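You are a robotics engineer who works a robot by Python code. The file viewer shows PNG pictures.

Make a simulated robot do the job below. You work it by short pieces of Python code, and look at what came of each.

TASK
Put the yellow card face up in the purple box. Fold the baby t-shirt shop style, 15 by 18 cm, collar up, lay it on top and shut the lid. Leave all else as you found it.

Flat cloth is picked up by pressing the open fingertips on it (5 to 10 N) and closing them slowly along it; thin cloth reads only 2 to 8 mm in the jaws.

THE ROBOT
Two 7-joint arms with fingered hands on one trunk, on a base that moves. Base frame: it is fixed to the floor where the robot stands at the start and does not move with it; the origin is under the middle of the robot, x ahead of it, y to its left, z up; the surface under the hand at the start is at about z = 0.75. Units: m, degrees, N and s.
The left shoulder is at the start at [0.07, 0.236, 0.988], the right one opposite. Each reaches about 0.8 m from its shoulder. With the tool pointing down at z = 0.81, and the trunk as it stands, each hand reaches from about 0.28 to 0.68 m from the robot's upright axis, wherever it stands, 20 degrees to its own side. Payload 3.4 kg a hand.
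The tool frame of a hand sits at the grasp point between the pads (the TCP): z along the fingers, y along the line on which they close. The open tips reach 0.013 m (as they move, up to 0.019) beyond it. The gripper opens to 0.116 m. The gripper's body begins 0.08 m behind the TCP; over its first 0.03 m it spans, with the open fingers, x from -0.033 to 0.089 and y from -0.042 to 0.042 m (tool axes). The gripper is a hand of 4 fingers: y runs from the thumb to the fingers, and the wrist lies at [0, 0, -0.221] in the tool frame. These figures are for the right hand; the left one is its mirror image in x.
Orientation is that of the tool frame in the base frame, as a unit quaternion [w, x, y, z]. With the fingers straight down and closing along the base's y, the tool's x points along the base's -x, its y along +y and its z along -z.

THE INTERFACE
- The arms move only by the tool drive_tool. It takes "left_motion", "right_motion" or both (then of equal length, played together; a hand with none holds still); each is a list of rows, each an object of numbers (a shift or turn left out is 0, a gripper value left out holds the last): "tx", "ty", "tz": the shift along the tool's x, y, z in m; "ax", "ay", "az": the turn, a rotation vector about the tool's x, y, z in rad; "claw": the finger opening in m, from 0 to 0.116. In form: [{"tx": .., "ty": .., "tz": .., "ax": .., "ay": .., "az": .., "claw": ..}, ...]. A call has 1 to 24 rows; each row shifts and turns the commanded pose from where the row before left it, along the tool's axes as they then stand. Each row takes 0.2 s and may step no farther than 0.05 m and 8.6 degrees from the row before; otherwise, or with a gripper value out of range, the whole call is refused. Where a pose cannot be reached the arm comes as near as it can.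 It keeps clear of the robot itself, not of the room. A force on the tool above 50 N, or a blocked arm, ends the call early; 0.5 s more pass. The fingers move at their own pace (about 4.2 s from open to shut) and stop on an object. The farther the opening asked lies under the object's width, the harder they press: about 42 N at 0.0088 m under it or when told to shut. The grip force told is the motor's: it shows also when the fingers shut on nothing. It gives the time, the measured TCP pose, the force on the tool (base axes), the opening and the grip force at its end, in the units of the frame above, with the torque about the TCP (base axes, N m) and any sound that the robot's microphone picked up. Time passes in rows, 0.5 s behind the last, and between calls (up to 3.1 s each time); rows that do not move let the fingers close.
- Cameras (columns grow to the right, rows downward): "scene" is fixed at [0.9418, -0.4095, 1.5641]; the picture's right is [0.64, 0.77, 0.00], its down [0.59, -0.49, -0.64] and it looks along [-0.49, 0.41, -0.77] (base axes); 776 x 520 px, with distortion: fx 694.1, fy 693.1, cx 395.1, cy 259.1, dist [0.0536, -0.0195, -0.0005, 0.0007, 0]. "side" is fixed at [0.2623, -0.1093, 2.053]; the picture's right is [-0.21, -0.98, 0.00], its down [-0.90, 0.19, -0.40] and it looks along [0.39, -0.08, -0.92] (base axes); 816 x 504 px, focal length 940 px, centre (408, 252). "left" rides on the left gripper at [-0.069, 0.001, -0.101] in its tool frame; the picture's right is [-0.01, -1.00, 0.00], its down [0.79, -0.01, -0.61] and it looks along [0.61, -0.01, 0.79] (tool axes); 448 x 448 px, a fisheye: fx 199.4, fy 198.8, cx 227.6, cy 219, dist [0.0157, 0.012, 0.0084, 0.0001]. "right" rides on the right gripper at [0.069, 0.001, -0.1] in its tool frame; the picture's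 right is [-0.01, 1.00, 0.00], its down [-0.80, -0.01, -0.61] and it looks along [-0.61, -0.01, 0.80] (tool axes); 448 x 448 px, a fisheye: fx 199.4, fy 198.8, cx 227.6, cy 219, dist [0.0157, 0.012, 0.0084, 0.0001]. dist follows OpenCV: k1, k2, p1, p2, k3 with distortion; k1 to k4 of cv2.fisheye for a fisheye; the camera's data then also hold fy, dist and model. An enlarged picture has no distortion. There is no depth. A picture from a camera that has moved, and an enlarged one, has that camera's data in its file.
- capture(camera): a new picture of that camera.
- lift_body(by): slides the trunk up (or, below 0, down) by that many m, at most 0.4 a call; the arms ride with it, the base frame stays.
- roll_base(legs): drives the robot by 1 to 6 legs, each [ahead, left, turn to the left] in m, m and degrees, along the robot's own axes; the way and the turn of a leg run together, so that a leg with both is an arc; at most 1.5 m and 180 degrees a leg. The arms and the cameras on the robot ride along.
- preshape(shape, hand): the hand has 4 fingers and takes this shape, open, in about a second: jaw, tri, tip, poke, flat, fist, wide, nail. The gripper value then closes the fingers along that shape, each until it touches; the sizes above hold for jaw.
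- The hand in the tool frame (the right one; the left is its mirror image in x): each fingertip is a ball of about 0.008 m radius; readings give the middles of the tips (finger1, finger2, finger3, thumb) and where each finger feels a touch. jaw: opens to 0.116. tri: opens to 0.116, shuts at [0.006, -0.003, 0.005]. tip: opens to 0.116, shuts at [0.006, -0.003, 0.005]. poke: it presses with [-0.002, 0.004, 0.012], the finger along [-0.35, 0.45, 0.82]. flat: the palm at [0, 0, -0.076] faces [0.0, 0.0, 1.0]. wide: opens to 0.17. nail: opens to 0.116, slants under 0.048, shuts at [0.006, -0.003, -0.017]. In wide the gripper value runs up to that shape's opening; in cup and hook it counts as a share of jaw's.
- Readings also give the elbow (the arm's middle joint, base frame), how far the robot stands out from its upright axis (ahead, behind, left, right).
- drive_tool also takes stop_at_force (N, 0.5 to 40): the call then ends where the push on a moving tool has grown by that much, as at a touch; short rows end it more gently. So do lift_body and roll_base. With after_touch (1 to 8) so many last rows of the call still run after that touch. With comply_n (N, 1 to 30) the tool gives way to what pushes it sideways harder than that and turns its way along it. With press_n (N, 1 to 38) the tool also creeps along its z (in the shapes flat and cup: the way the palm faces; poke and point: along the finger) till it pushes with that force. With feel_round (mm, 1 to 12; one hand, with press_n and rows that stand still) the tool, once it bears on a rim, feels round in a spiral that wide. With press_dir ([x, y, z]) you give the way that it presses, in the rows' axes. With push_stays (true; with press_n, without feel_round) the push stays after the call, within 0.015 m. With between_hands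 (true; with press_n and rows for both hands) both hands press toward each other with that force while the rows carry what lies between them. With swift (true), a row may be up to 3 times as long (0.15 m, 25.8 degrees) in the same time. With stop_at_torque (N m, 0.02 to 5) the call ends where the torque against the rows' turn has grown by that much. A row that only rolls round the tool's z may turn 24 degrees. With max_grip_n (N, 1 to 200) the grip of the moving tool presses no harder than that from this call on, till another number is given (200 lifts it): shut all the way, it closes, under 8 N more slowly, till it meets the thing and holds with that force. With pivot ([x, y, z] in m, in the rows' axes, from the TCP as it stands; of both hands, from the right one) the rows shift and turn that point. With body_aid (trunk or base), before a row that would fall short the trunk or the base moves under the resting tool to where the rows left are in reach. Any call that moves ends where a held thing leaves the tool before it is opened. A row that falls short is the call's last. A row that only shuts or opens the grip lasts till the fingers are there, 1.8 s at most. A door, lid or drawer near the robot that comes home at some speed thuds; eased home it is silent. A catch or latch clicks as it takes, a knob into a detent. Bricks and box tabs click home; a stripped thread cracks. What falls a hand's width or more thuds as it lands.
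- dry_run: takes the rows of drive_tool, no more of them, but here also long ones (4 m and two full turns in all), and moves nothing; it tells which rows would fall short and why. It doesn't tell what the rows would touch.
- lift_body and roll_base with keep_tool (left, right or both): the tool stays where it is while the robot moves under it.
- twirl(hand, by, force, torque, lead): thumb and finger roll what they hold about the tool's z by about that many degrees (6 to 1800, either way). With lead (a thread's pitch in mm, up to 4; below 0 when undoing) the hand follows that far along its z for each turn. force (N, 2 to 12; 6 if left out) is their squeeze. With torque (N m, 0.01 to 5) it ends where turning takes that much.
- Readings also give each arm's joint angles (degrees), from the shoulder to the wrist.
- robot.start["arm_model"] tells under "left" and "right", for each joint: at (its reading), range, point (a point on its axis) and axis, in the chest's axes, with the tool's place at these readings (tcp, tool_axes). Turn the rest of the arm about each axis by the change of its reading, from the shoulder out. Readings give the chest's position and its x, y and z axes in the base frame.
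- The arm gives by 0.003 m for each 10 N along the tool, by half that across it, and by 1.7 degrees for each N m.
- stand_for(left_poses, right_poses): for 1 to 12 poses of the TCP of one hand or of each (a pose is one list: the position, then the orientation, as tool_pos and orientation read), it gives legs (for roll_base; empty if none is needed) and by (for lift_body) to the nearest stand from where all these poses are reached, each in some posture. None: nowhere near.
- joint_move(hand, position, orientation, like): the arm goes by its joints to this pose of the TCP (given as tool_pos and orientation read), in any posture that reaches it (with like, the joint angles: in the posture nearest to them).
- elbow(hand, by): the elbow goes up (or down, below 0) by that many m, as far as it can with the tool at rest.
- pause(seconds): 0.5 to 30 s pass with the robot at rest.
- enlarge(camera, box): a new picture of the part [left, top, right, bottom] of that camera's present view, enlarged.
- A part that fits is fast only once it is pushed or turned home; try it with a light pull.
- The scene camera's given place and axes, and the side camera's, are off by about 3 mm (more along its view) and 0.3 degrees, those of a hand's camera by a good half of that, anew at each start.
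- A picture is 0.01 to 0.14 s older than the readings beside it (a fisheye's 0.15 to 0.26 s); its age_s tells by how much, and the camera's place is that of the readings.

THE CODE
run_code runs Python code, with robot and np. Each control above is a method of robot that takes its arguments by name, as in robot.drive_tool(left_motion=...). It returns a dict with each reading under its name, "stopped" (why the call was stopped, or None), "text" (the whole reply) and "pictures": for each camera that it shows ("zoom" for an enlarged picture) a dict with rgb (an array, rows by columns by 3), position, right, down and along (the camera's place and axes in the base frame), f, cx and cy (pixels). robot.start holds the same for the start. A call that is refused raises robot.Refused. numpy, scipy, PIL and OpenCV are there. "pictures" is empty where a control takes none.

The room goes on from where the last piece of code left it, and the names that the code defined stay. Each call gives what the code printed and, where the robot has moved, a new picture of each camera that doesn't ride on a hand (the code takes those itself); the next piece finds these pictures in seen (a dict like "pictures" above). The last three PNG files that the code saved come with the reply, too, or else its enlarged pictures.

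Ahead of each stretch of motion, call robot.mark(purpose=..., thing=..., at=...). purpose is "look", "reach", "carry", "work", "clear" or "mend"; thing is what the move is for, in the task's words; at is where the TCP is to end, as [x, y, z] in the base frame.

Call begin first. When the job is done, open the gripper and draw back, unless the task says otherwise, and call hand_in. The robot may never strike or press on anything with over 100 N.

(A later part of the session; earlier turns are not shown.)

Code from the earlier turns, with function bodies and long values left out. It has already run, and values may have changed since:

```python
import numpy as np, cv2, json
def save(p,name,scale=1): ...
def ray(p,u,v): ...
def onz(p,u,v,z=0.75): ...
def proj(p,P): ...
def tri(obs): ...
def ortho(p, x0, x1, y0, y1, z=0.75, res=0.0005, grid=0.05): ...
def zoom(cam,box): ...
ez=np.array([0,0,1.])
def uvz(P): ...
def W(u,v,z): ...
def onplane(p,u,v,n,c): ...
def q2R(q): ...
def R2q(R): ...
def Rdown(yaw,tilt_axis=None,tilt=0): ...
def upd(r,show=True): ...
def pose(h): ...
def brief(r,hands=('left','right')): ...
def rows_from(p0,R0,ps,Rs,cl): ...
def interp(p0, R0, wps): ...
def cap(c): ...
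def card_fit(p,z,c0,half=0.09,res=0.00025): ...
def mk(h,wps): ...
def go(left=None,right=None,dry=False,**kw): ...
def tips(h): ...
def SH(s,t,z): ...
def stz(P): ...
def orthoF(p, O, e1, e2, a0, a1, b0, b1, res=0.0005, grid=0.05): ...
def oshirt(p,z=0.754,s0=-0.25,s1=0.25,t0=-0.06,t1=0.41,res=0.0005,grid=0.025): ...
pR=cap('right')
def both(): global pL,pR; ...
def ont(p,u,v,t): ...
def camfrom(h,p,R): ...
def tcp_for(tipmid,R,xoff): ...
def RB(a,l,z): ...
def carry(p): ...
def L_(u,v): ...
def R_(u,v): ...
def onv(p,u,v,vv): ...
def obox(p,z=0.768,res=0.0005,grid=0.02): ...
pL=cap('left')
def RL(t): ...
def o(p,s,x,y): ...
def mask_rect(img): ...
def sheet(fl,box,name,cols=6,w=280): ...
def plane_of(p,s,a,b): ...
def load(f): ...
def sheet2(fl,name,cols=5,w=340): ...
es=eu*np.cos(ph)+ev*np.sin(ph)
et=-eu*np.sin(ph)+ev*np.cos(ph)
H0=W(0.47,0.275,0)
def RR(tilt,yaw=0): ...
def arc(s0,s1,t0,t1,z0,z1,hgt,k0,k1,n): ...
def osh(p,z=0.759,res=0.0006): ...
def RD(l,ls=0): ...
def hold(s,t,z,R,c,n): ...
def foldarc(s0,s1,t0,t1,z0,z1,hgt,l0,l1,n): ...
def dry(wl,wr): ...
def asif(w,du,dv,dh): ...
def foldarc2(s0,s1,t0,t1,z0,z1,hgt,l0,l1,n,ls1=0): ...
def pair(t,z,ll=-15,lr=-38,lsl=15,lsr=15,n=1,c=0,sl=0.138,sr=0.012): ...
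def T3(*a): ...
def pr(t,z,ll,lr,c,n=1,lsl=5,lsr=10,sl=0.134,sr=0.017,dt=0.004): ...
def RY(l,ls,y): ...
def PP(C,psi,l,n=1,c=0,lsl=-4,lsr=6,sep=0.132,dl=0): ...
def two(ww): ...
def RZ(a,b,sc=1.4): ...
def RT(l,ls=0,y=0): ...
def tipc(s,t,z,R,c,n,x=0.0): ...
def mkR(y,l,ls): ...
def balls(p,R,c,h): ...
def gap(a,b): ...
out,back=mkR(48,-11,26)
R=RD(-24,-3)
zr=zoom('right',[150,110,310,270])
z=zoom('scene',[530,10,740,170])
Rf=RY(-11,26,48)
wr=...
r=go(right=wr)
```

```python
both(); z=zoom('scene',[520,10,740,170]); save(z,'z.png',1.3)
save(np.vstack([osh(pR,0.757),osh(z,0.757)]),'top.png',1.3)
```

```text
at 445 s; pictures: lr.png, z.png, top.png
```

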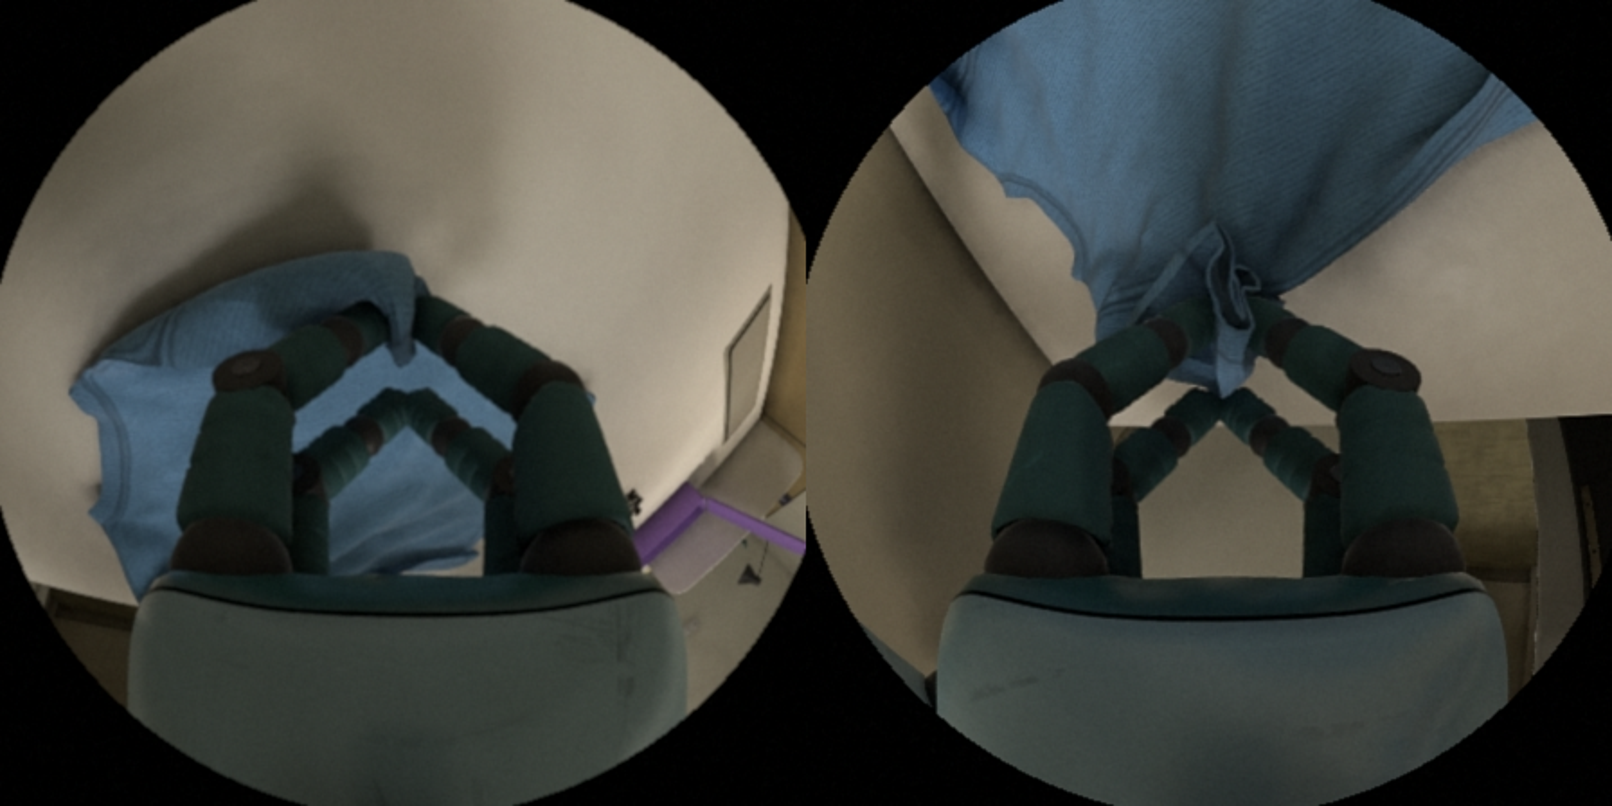

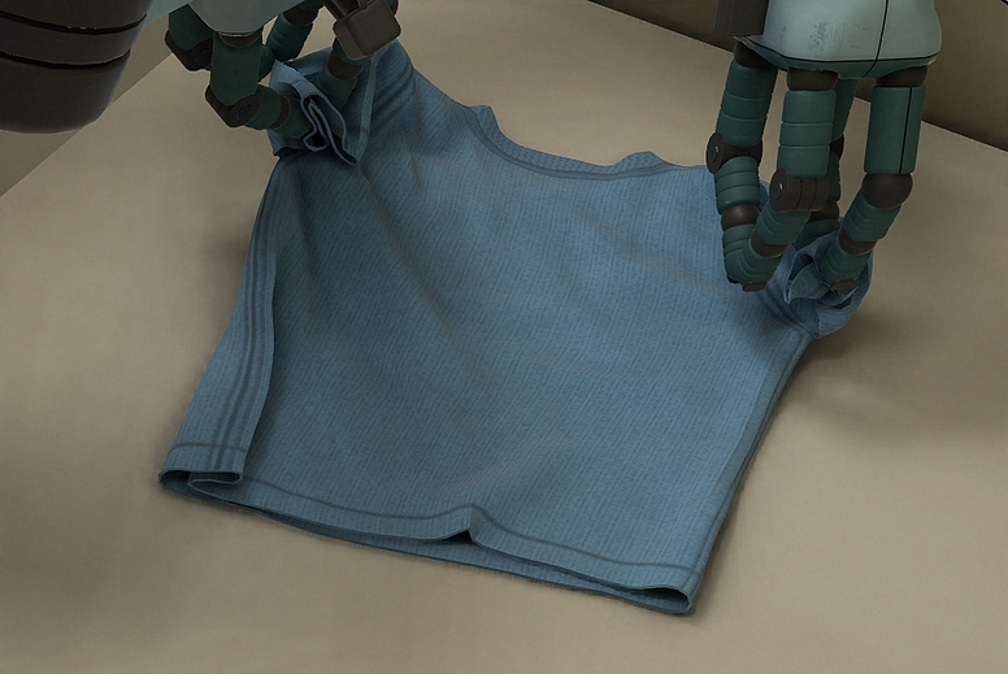

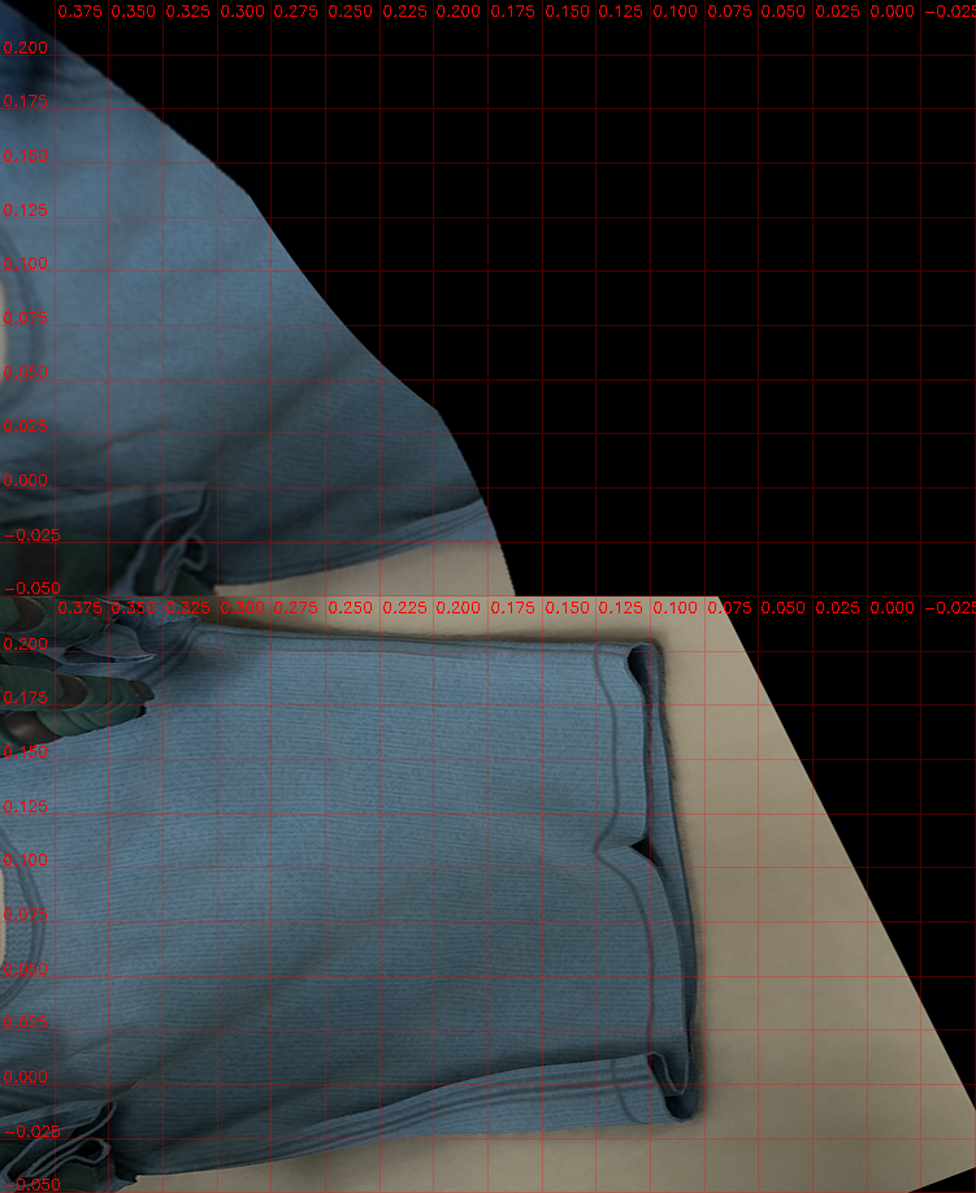

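```python
def RZ2(a,b,sc=1.3,cam='R'):
    ob=(pR,(a[0]-806.4)/1.8,a[1]/1.8) if cam=='R' else (pL,a[0]/1.8,a[1]/1.8)
    X,e=tri([ob,(z,b[0]/sc,b[1]/sc)]); return stz(X),e
print('collar far',RZ2((1006,196),(652,151)),RZ2((70,388),(652,151),cam='L'))
print('collar near',RZ2((1073,275),(489,106)),RZ2((90,513),(489,106),cam='L'))
for nm,px in[('hem near',(160,482)),('hem far',(690,612))]: print(nm,stz(onz(z,px[0]/1.3,px[1]/1.3,0.755)))
import copy
for tt in(0.38,0.36,0.34):
    for nm,Rr,Rl,xr,xl in[('s',RD(-22),RD(-10),0.019,0.019),('t',RT(-22,0,0),RT(-5,5),-0.019,0.019),('t180',RT(-22,0,180),RT(-5,5),0.019,0.019)]:
        wr=[tipc(0.015,tt,0.82,Rr,0.02,18,xr),tipc(0.015,tt,0.76,Rr,0.02,2,xr)]
        wl=[tipc(0.145,tt+0.01,0.82,Rl,0.02,18,xl),tipc(0.145,tt+0.01,0.76,Rl,0.02,2,xl)]
        try: print(tt,nm,gap(wl[-1],wr[-1]),dry(wl,wr)[:200])
        except Exception as e: print(tt,nm,'ERR',str(e)[:100])
```

```text
collar far (array([0.1158, 0.4214, 0.7564]), [0.0007, 0.0007]) (array([0.1167, 0.4184, 0.7581]), [0.0011, 0.0011])
collar near (array([0.0367, 0.4173, 0.7602]), [0.0011, 0.0011]) (array([0.038 , 0.4088, 0.7664]), [0.0, 0.0])
hem near [-0.0157  0.0838  0.755 ]
hem far [0.2045 0.102  0.755 ]
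0.38 s 0.017 right hand would fall short: row 15, 16, 17, 18, 19, 20 (row 15: joint 2 at its end (1 is at the shoulder); short by 0.006 m and 3.0 degrees; no clear posture reaches the last pose from here; it does 
0.38 t 0.049 right hand would fall short: row 17, 18, 19, 20 (row 17: the arm would meet the robot's body; short by 0.004 m and 7.0 degrees; the last pose is in reach with the trunk moved by -0.15 m; with body_aid
0.38 t180 0.021 right hand would fall short: row 18, 19, 20 (row 18: joint 2 at its end (1 is at the shoulder); short by 0.005 m and 2.0 degrees; the last pose is in reach with the trunk moved by -0.15 m; with body_a
0.36 s 0.017 right hand would fall short: row 17, 18, 19, 20 (row 17: joint 2 at its end (1 is at the shoulder); short by 0.005 m and 3.0 degrees; no clear posture reaches the last pose from here; it does with the
0.36 t 0.049 right hand would fall short: row 20 (row 20: the arm would meet the robot's body; short by 0.009 m and 0.0 degrees; the last pose is in reach with the trunk moved by -0.05 m; with body_aid the robot l
0.36 t180 0.021 right hand would fall short: row 20 (row 20: the arm would meet the robot's body; short by 0.007 m and 0.0 degrees; the last pose is in reach with the trunk moved by -0.05 m; with body_aid the robot l
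0.34 s 0.017 right hand would fall short: row 20 (row 20: the arm would meet the robot's body; short by 0.022 m and 0.0 degrees; the last pose is in reach with the trunk moved by -0.1 m; with body_aid the robot lo
0.34 t 0.049 every row is in reach
0.34 t180 0.021 every row is in reach
at 445 s; pictures: scene, side
```

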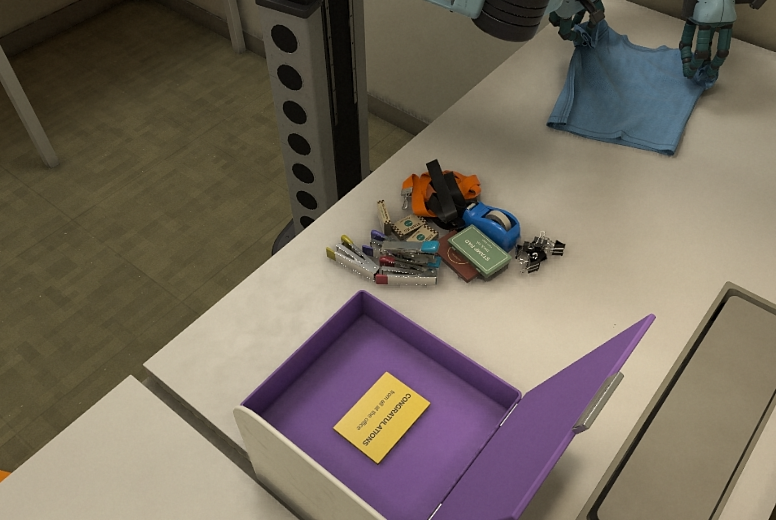

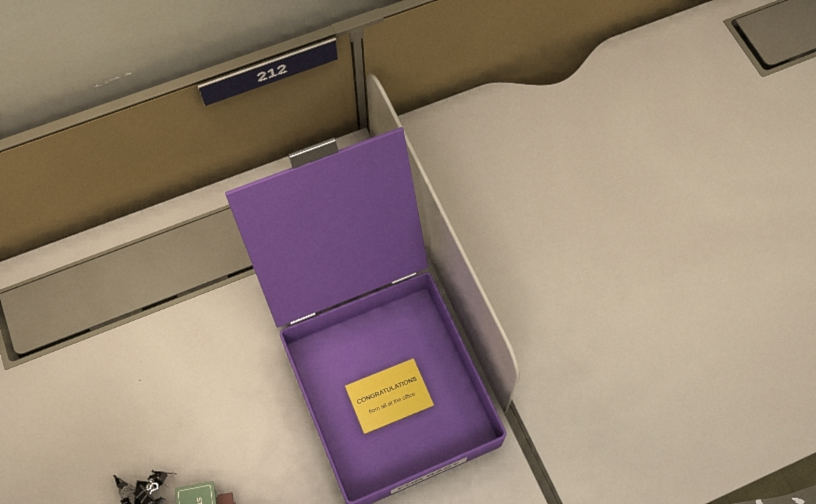

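```python
CMD={}
def bk(Rf,te): return [hold(0.000,0.292,0.838,Rf,0,1),hold(0.030,0.300,0.845,Rf,0,1),hold(0.060,te-0.005,0.832,Rf,0,1),hold(0.085,te-0.001,0.810,Rf,0,1),hold(0.098,te,0.785,Rf,0,2)]
for te in(0.315,0.305,0.295):
    wr=bk(RY(-11,28,48),te); wl=[tipc(0.214,0.312,0.797,RY(2,20,-60),0,7,-0.019)]
    d=dry(wl,wr); print(te,gap(wl[-1],wr[-1]),gap(wl[-1],(wr[-1][0],wr[-1][1],0.03)),d[:200])
    if d.startswith('every'): break
```

```text
Traceback (most recent call last):
  File "code273", line 6, in <module>
    d=dry(wl,wr); print(te,gap(wl[-1],wr[-1]),gap(wl[-1],(wr[-1][0],wr[-1][1],0.03)),d[:200])
  File "code191", line 5, in dry
    return robot.dry_run(**a)['text'].split('\nleft fingertips')[0].split('\nright fingertips')[0]
           ~~~~~~~~~~~~~^^^^^
Refused: give rows for one hand, or as many for the one as for the other
at 445 s; pictures: none, as the robot has not moved
```

```python
for te in(0.315,0.305,0.295):
    wr=bk(RY(-11,28,48),te); wl=[tipc(0.214,0.312,0.797,RY(2,20,-60),0,6,-0.019)]
    d=dry(wl,wr); g=gap(wl[-1],(wr[-1][0],wr[-1][1],0.03)); print(te,gap(wl[-1],wr[-1]),g,d[:200])
    if d.startswith('every'): break
if d.startswith('every') and g>0.004:
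    robot.mark(purpose='work',thing='baby t-shirt (fold the near sleeve in)',at=[float(x) for x in wr[-1][0]])
    r=go(left=wl,right=wr)
```

```text
0.315 0.022 0.013 every row is in reach
t 446.4 stopped None | clock: 446.4
  left p [0.4647, 0.7204, 0.8023] uvz [0.599  0.6133 0.8023] F [-0.4, -0.7, -1.6] w 0.0 g 14.3 q [74.4, 40.4, -88.4, 69.0, -84.7, 62.0, -35.5] elb [0.2609 0.7358 1.081 ]
  right p [0.3516, 0.6931, 0.7913] uvz [0.4827 0.6091 0.7913] F [-0.4, 0.2, 1.5] w 0.0 g 13.2 q [72.9, -12.0, -98.5, 56.6, -101.9, 47.2, 20.2] elb [0.402  0.2101 1.06  ]
   left joints allow a turn about the tool's z of: [130.0, -210.0]
   right joints allow a turn about the tool's z of: [160.0, -190.0]
at 446 s; pictures: scene, side
```

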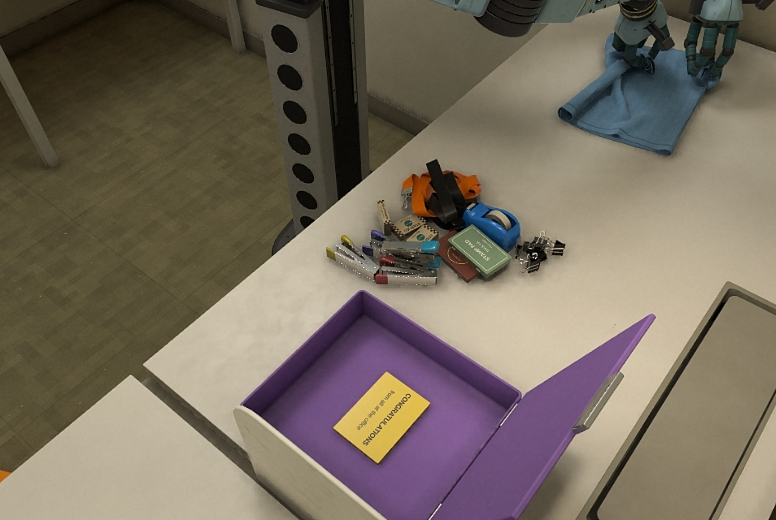

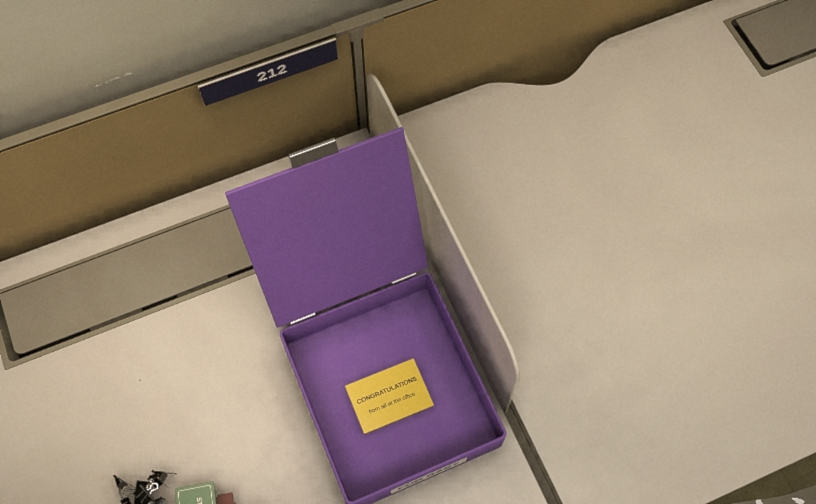

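```python
both(); z=zoom('scene',[520,10,740,170]); save(z,'z.png',1.3)
save(np.vstack([osh(pL,0.76),osh(z,0.76)]),'top.png',1.3)
```

```text
at 448 s; pictures: lr.png, z.png, top.png
```

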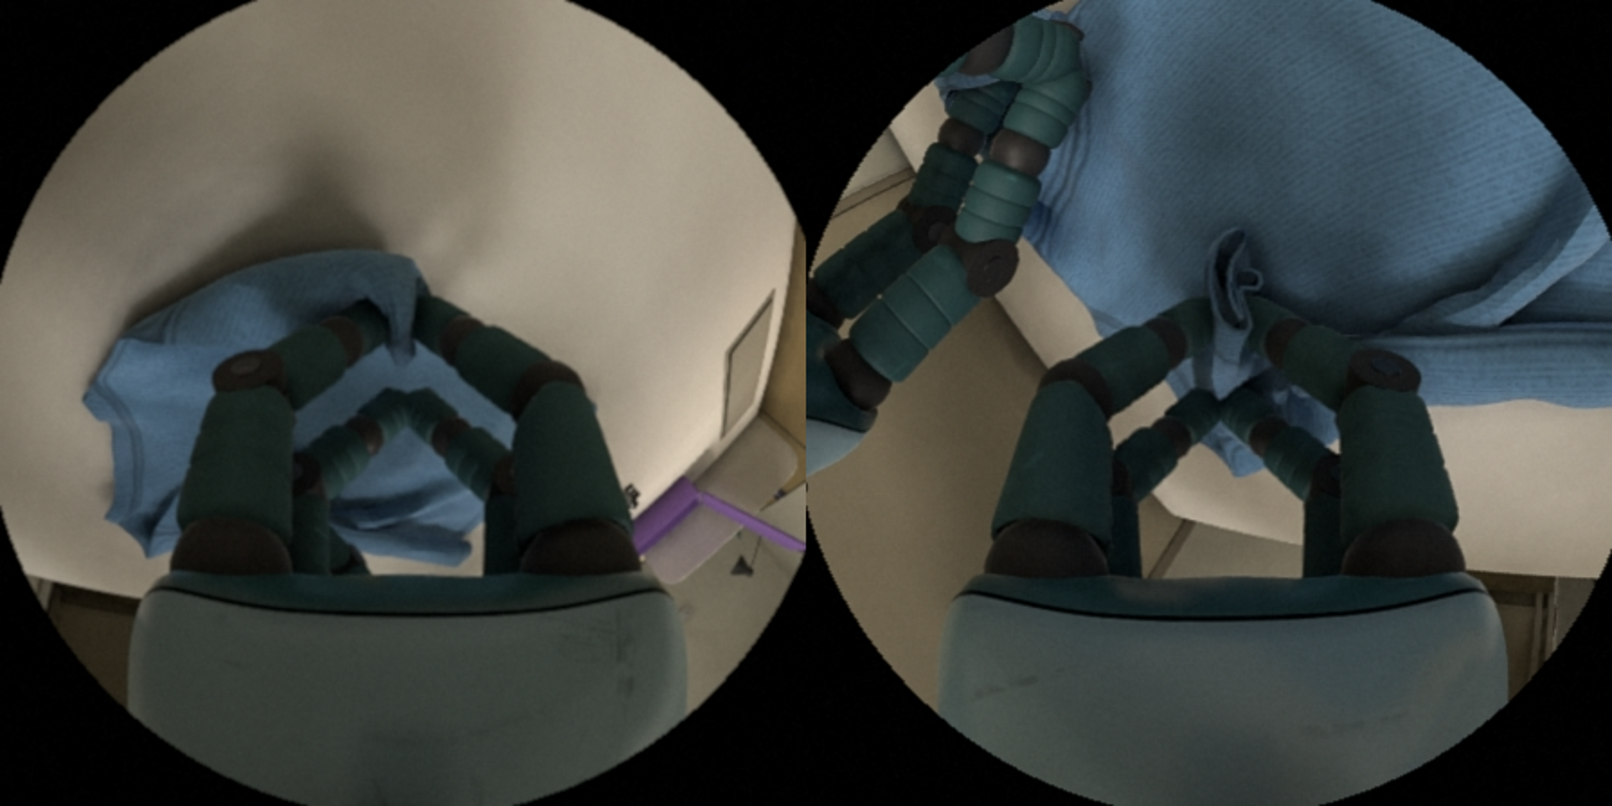

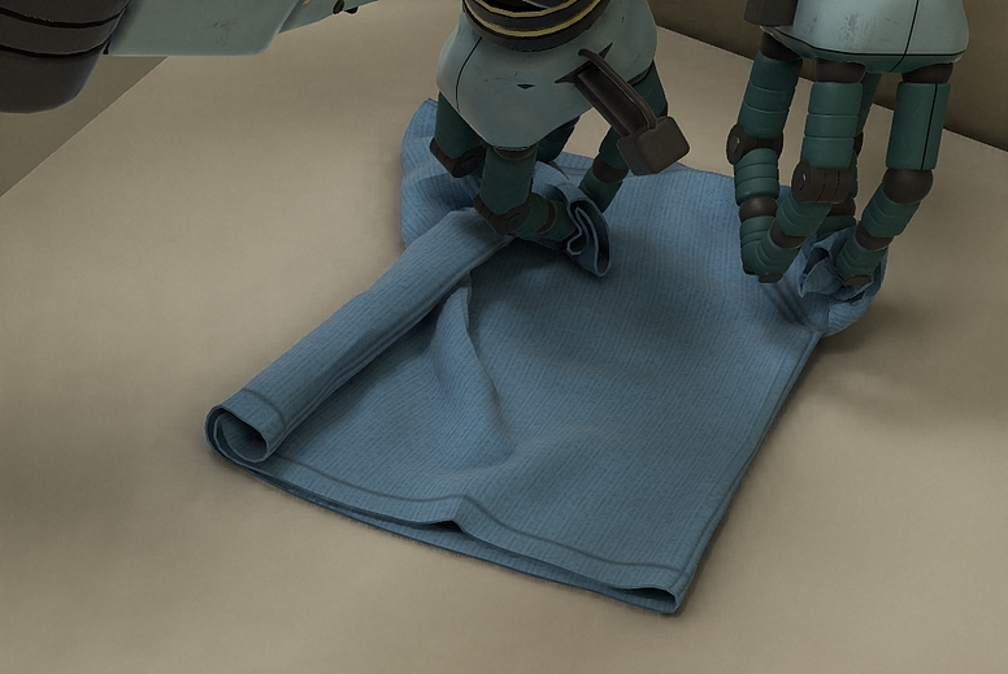

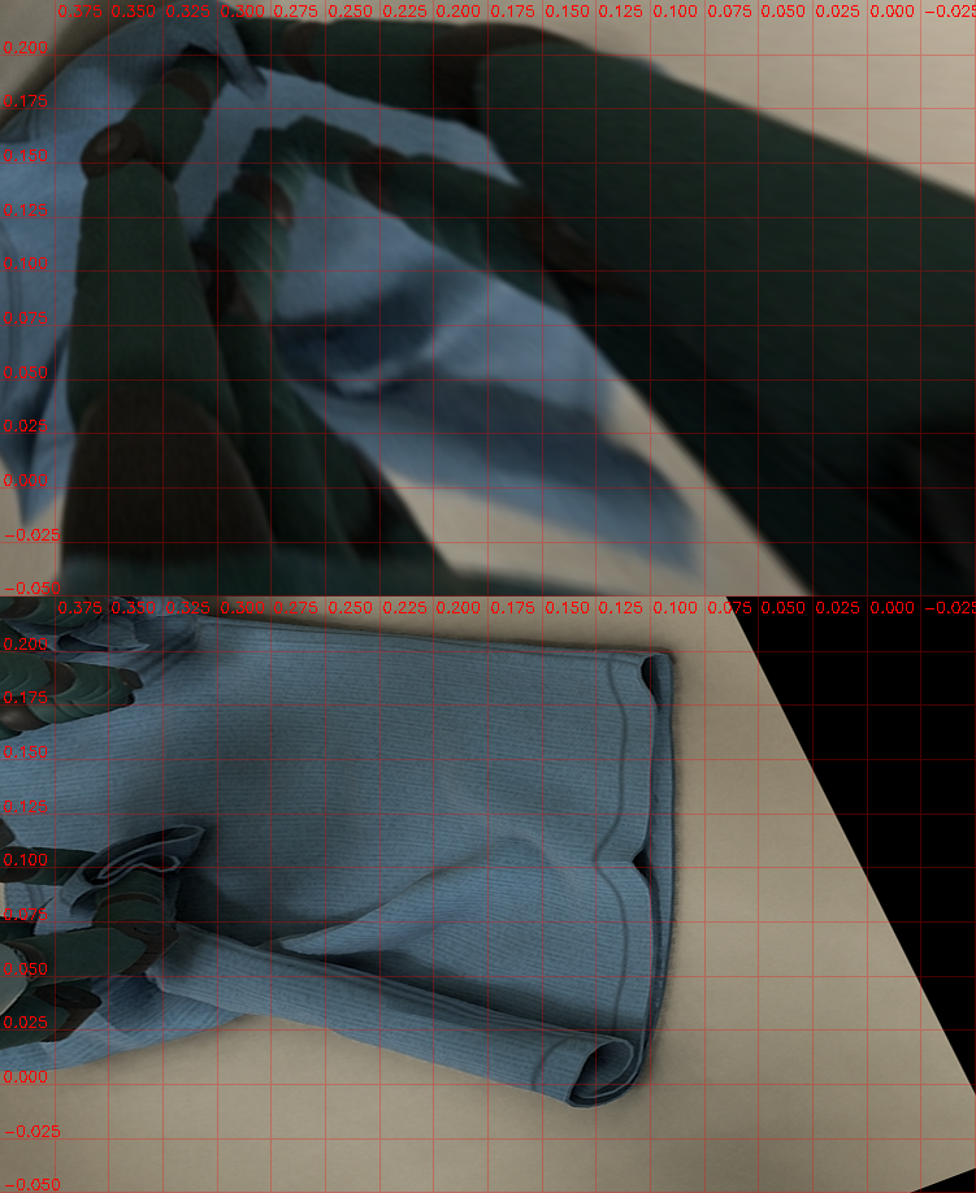

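```python
Rf=RY(-11,26,48)
wr=[hold(0.075,0.303,0.805,Rf,0,1),hold(0.045,0.292,0.815,Rf,0,1),hold(0.030,0.288,0.812,Rf,0,1),hold(0.055,0.292,0.802,Rf,0,1),hold(0.072,0.294,0.785,Rf,0,2)]
robot.mark(purpose='mend',thing='baby t-shirt (set the near fold line)',at=[float(x) for x in wr[-1][0]])
r=go(right=wr)
```

```text
t 449.4 stopped None | clock: 449.4
  right p [0.3362, 0.664, 0.7915] uvz [0.4618 0.5836 0.7915] F [-0.4, 1.0, 1.8] w 0.0 g 14.0 q [74.6, -6.1, -100.3, 68.5, -104.8, 48.8, 28.3] elb [0.4162 0.1847 1.065 ]
   right joints allow a turn about the tool's z of: [160.0, -200.0]
at 449 s; pictures: scene, side
```

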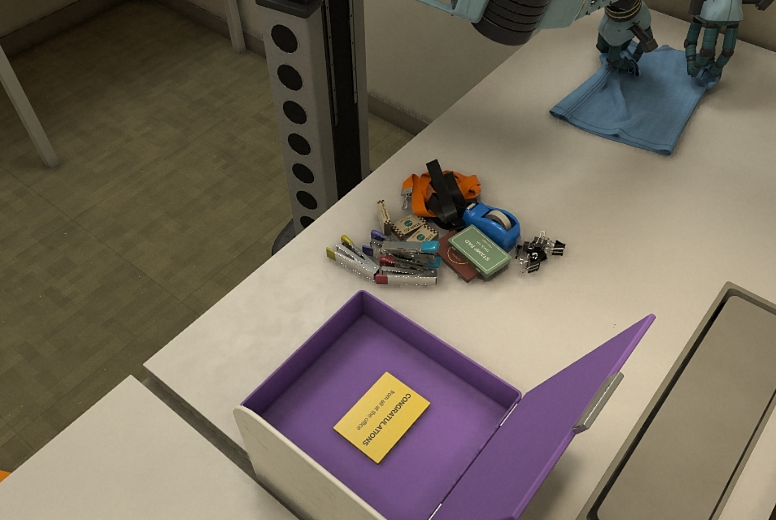

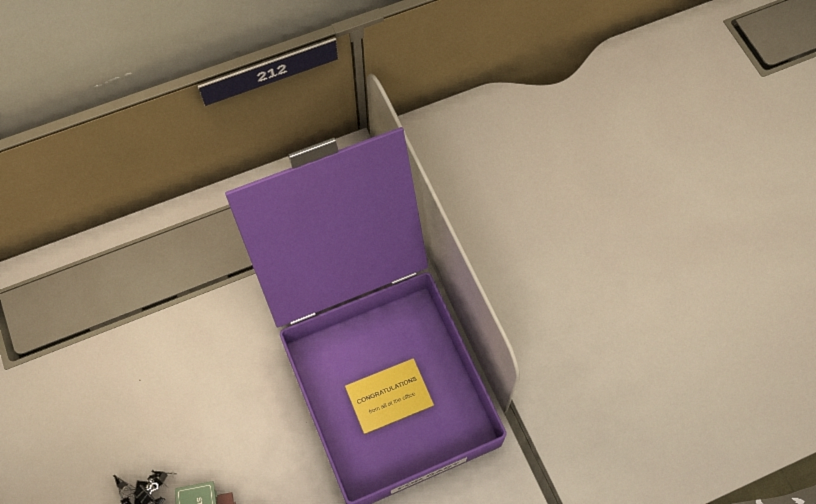

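```python
both(); z=zoom('scene',[520,10,740,170]); save(z,'z.png',1.3)
def osh2(p,z=0.759,res=0.0006): return orthoF(p,H0+ez*z,es,et,-0.05,0.225,0.0,0.45,res,0.025)
save(np.vstack([osh2(pL,0.76),osh2(z,0.76)]),'top.png',1.3)
```

```text
at 450 s; pictures: lr.png, z.png, top.png
```

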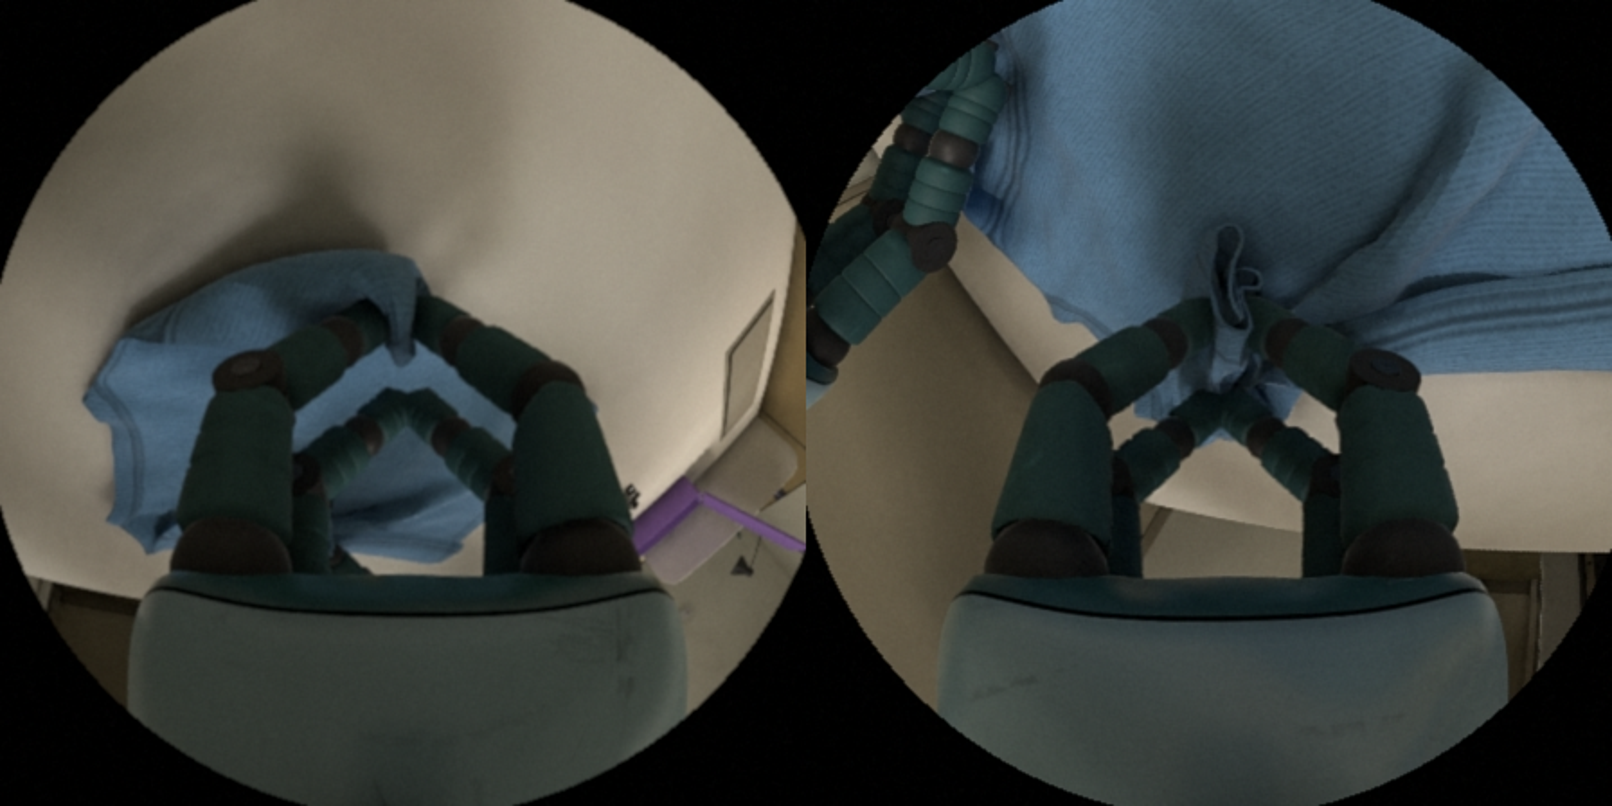

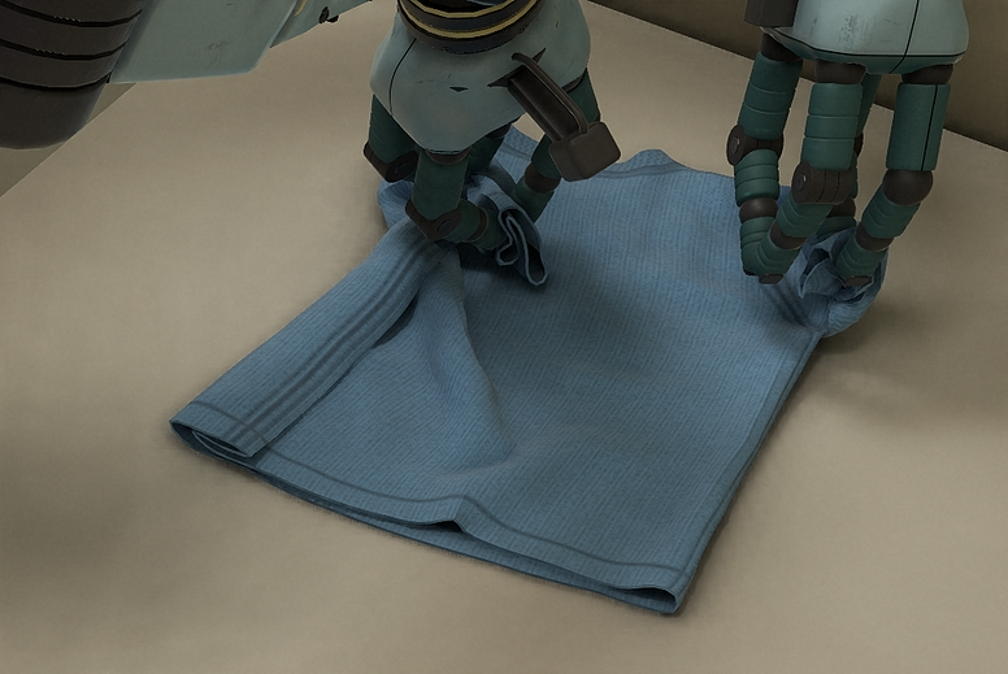

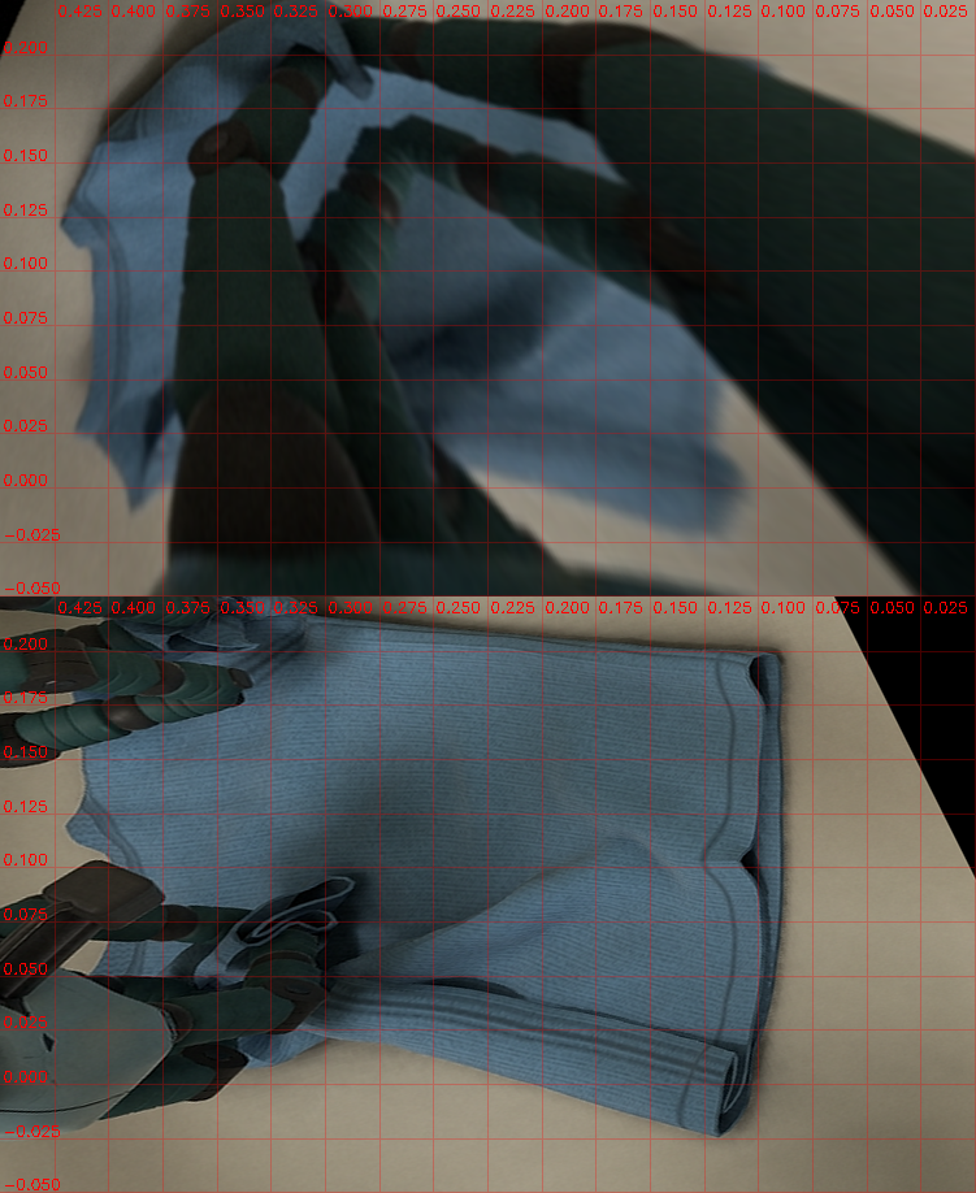

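```python
robot.mark(purpose='clear',thing='baby t-shirt (let go of the near cuff)',at=[float(x) for x in hold(0.07,0.27,0.83,Rf,0,1)[0]])
r=go(right=[hold(0.072,0.294,0.785,Rf,0.03,1),hold(0.072,0.294,0.785,Rf,0.03,1)])
if r['right_width']>0.026:
    r=go(right=[hold(0.070,0.285,0.812,Rf,0.03,1),hold(0.06,0.255,0.84,RY(-12,22,36),0.03,2)])
```

```text
t 451.6 stopped None | clock: 451.6
  right p [0.3361, 0.6638, 0.7915] uvz [0.4617 0.5835 0.7915] F [-0.5, 0.9, 1.6] w 0.0302 g 0.0 q [74.6, -6.1, -100.4, 68.7, -104.9, 48.8, 28.5] elb [0.4162 0.1847 1.065 ]
   right joints allow a turn about the tool's z of: [160.0, -200.0]
t 452.7 stopped None | clock: 452.7
  right p [0.3421, 0.6276, 0.848] uvz [0.4604 0.5468 0.848 ] F [0.8, 0.7, 1.0] w 0.0302 g 0.1 q [82.0, 1.3, -97.6, 83.8, -106.1, 57.9, 48.0] elb [0.4363 0.1531 1.099 ]
   right joints allow a turn about the tool's z of: [150.0, -220.0]
at 453 s; pictures: scene, side
```

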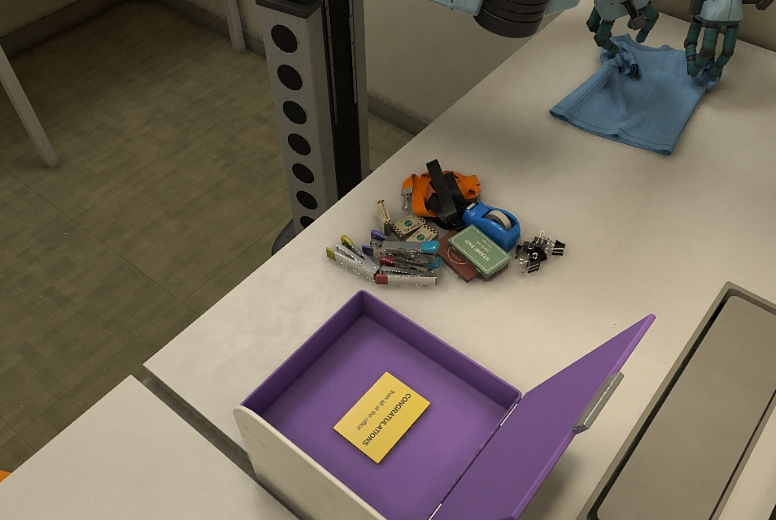

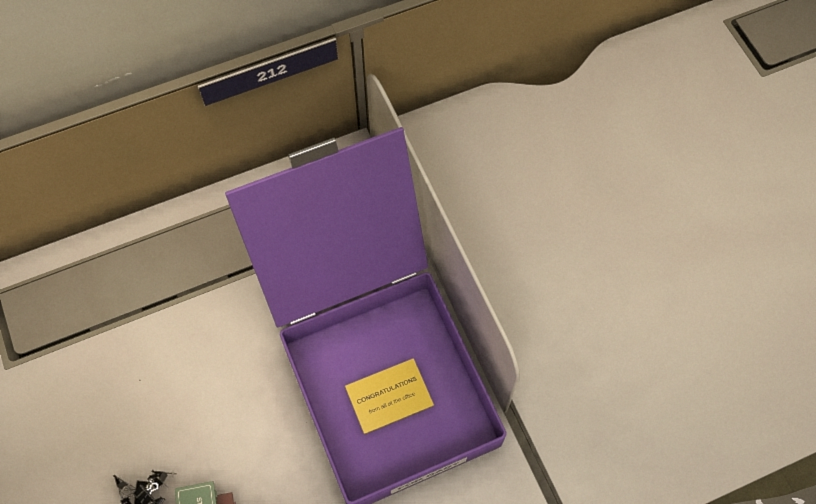

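```python
both(); z=zoom('scene',[520,10,740,170]); save(z,'z.png',1.3)
save(np.vstack([osh2(pR,0.76),osh2(z,0.76)]),'top.png',1.3)
```

```text
at 453 s; pictures: lr.png, z.png, top.png
```

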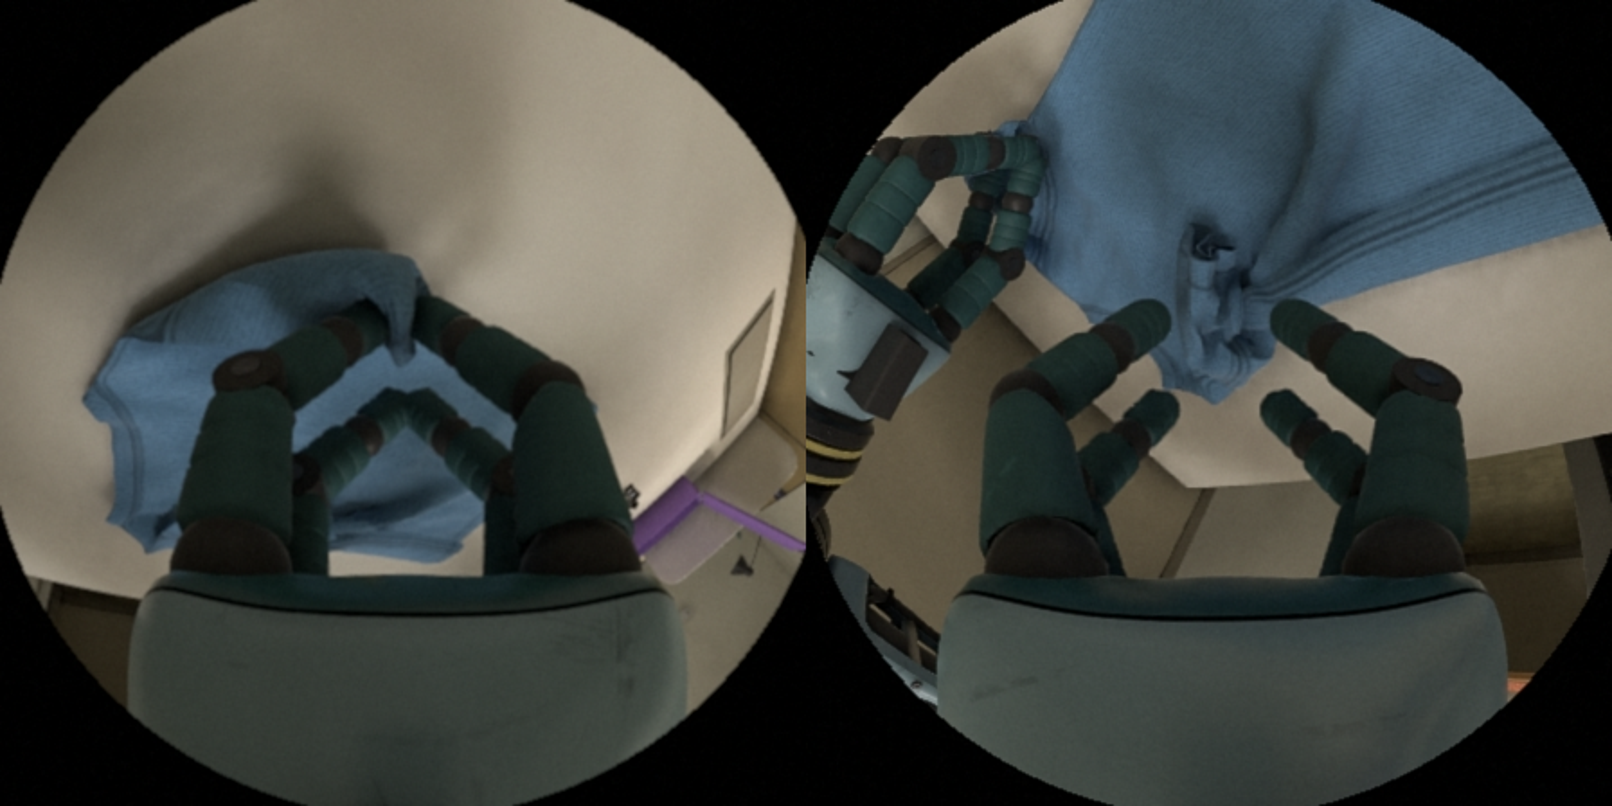

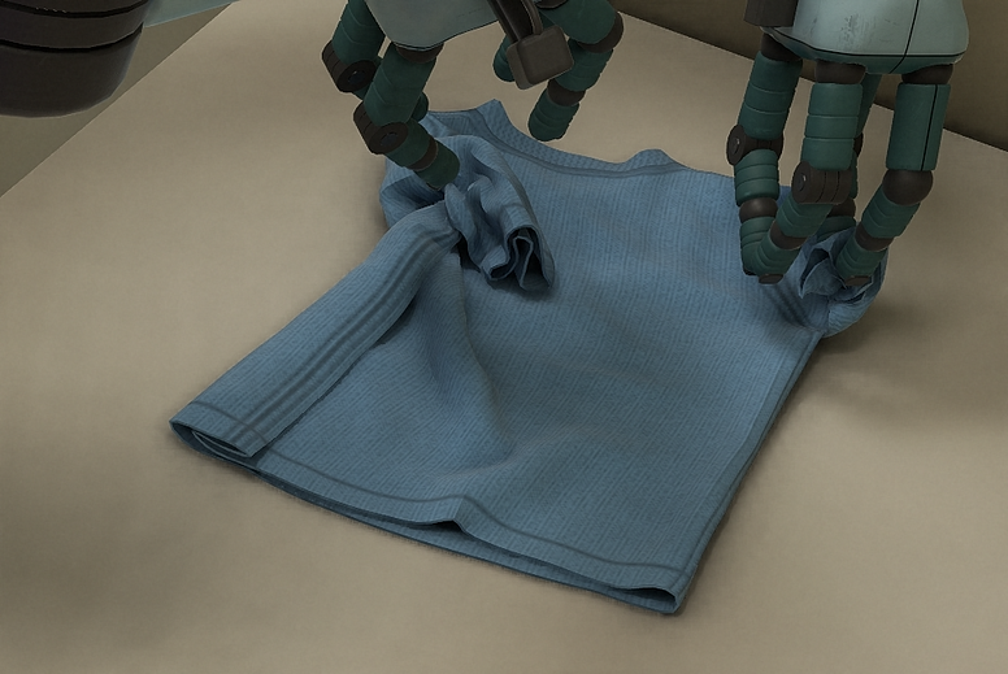

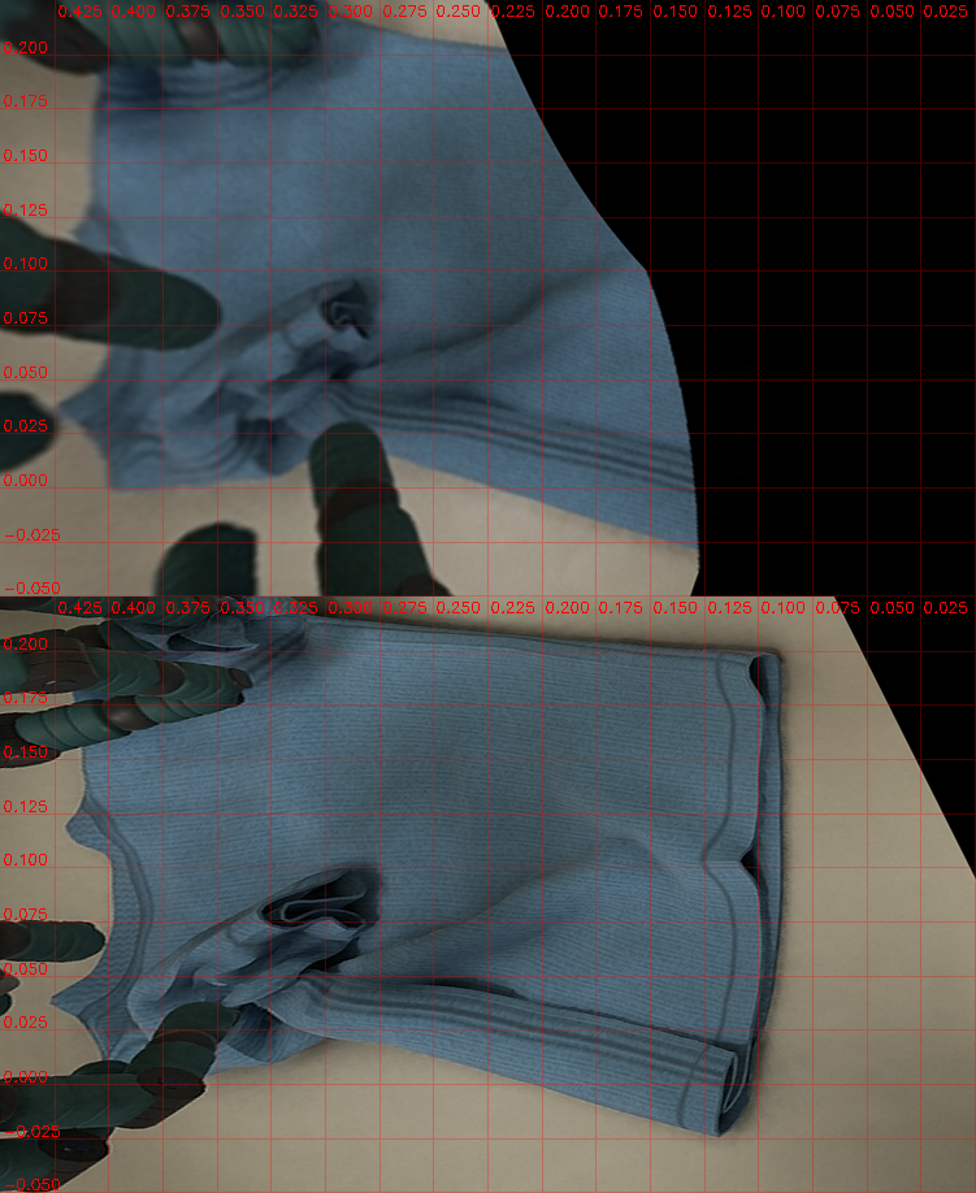

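```python
CMD={}
Rh=RY(0,5,3)
wr=[hold(0.184,0.106,0.80,Rh,0.022,8)]
d=dry(None,wr+[hold(0.184,0.106,0.756,Rh,0.022,2)]); print(d, gap((*pose('left'),0),wr[-1]))
if d.startswith('every'):
    robot.mark(purpose='reach',thing='baby t-shirt (far hem corner)',at=[float(x) for x in hold(0.184,0.106,0.76,Rh,0,1)[0]])
    r=go(right=wr)
```

```text
every row is in reach 0.1
t 456.0 stopped None | clock: 456.0
  right p [0.5231, 0.5498, 0.8039] uvz [0.6222 0.4345 0.8039] F [0.2, 1.4, 0.4] w 0.0202 g 0.1 q [80.3, -7.0, -98.7, 38.8, -93.8, 74.2, 44.1] elb [0.4215 0.1908 1.091 ]
   right joints allow a turn about the tool's z of: [130.0, -210.0]
at 456 s; pictures: scene, side
```

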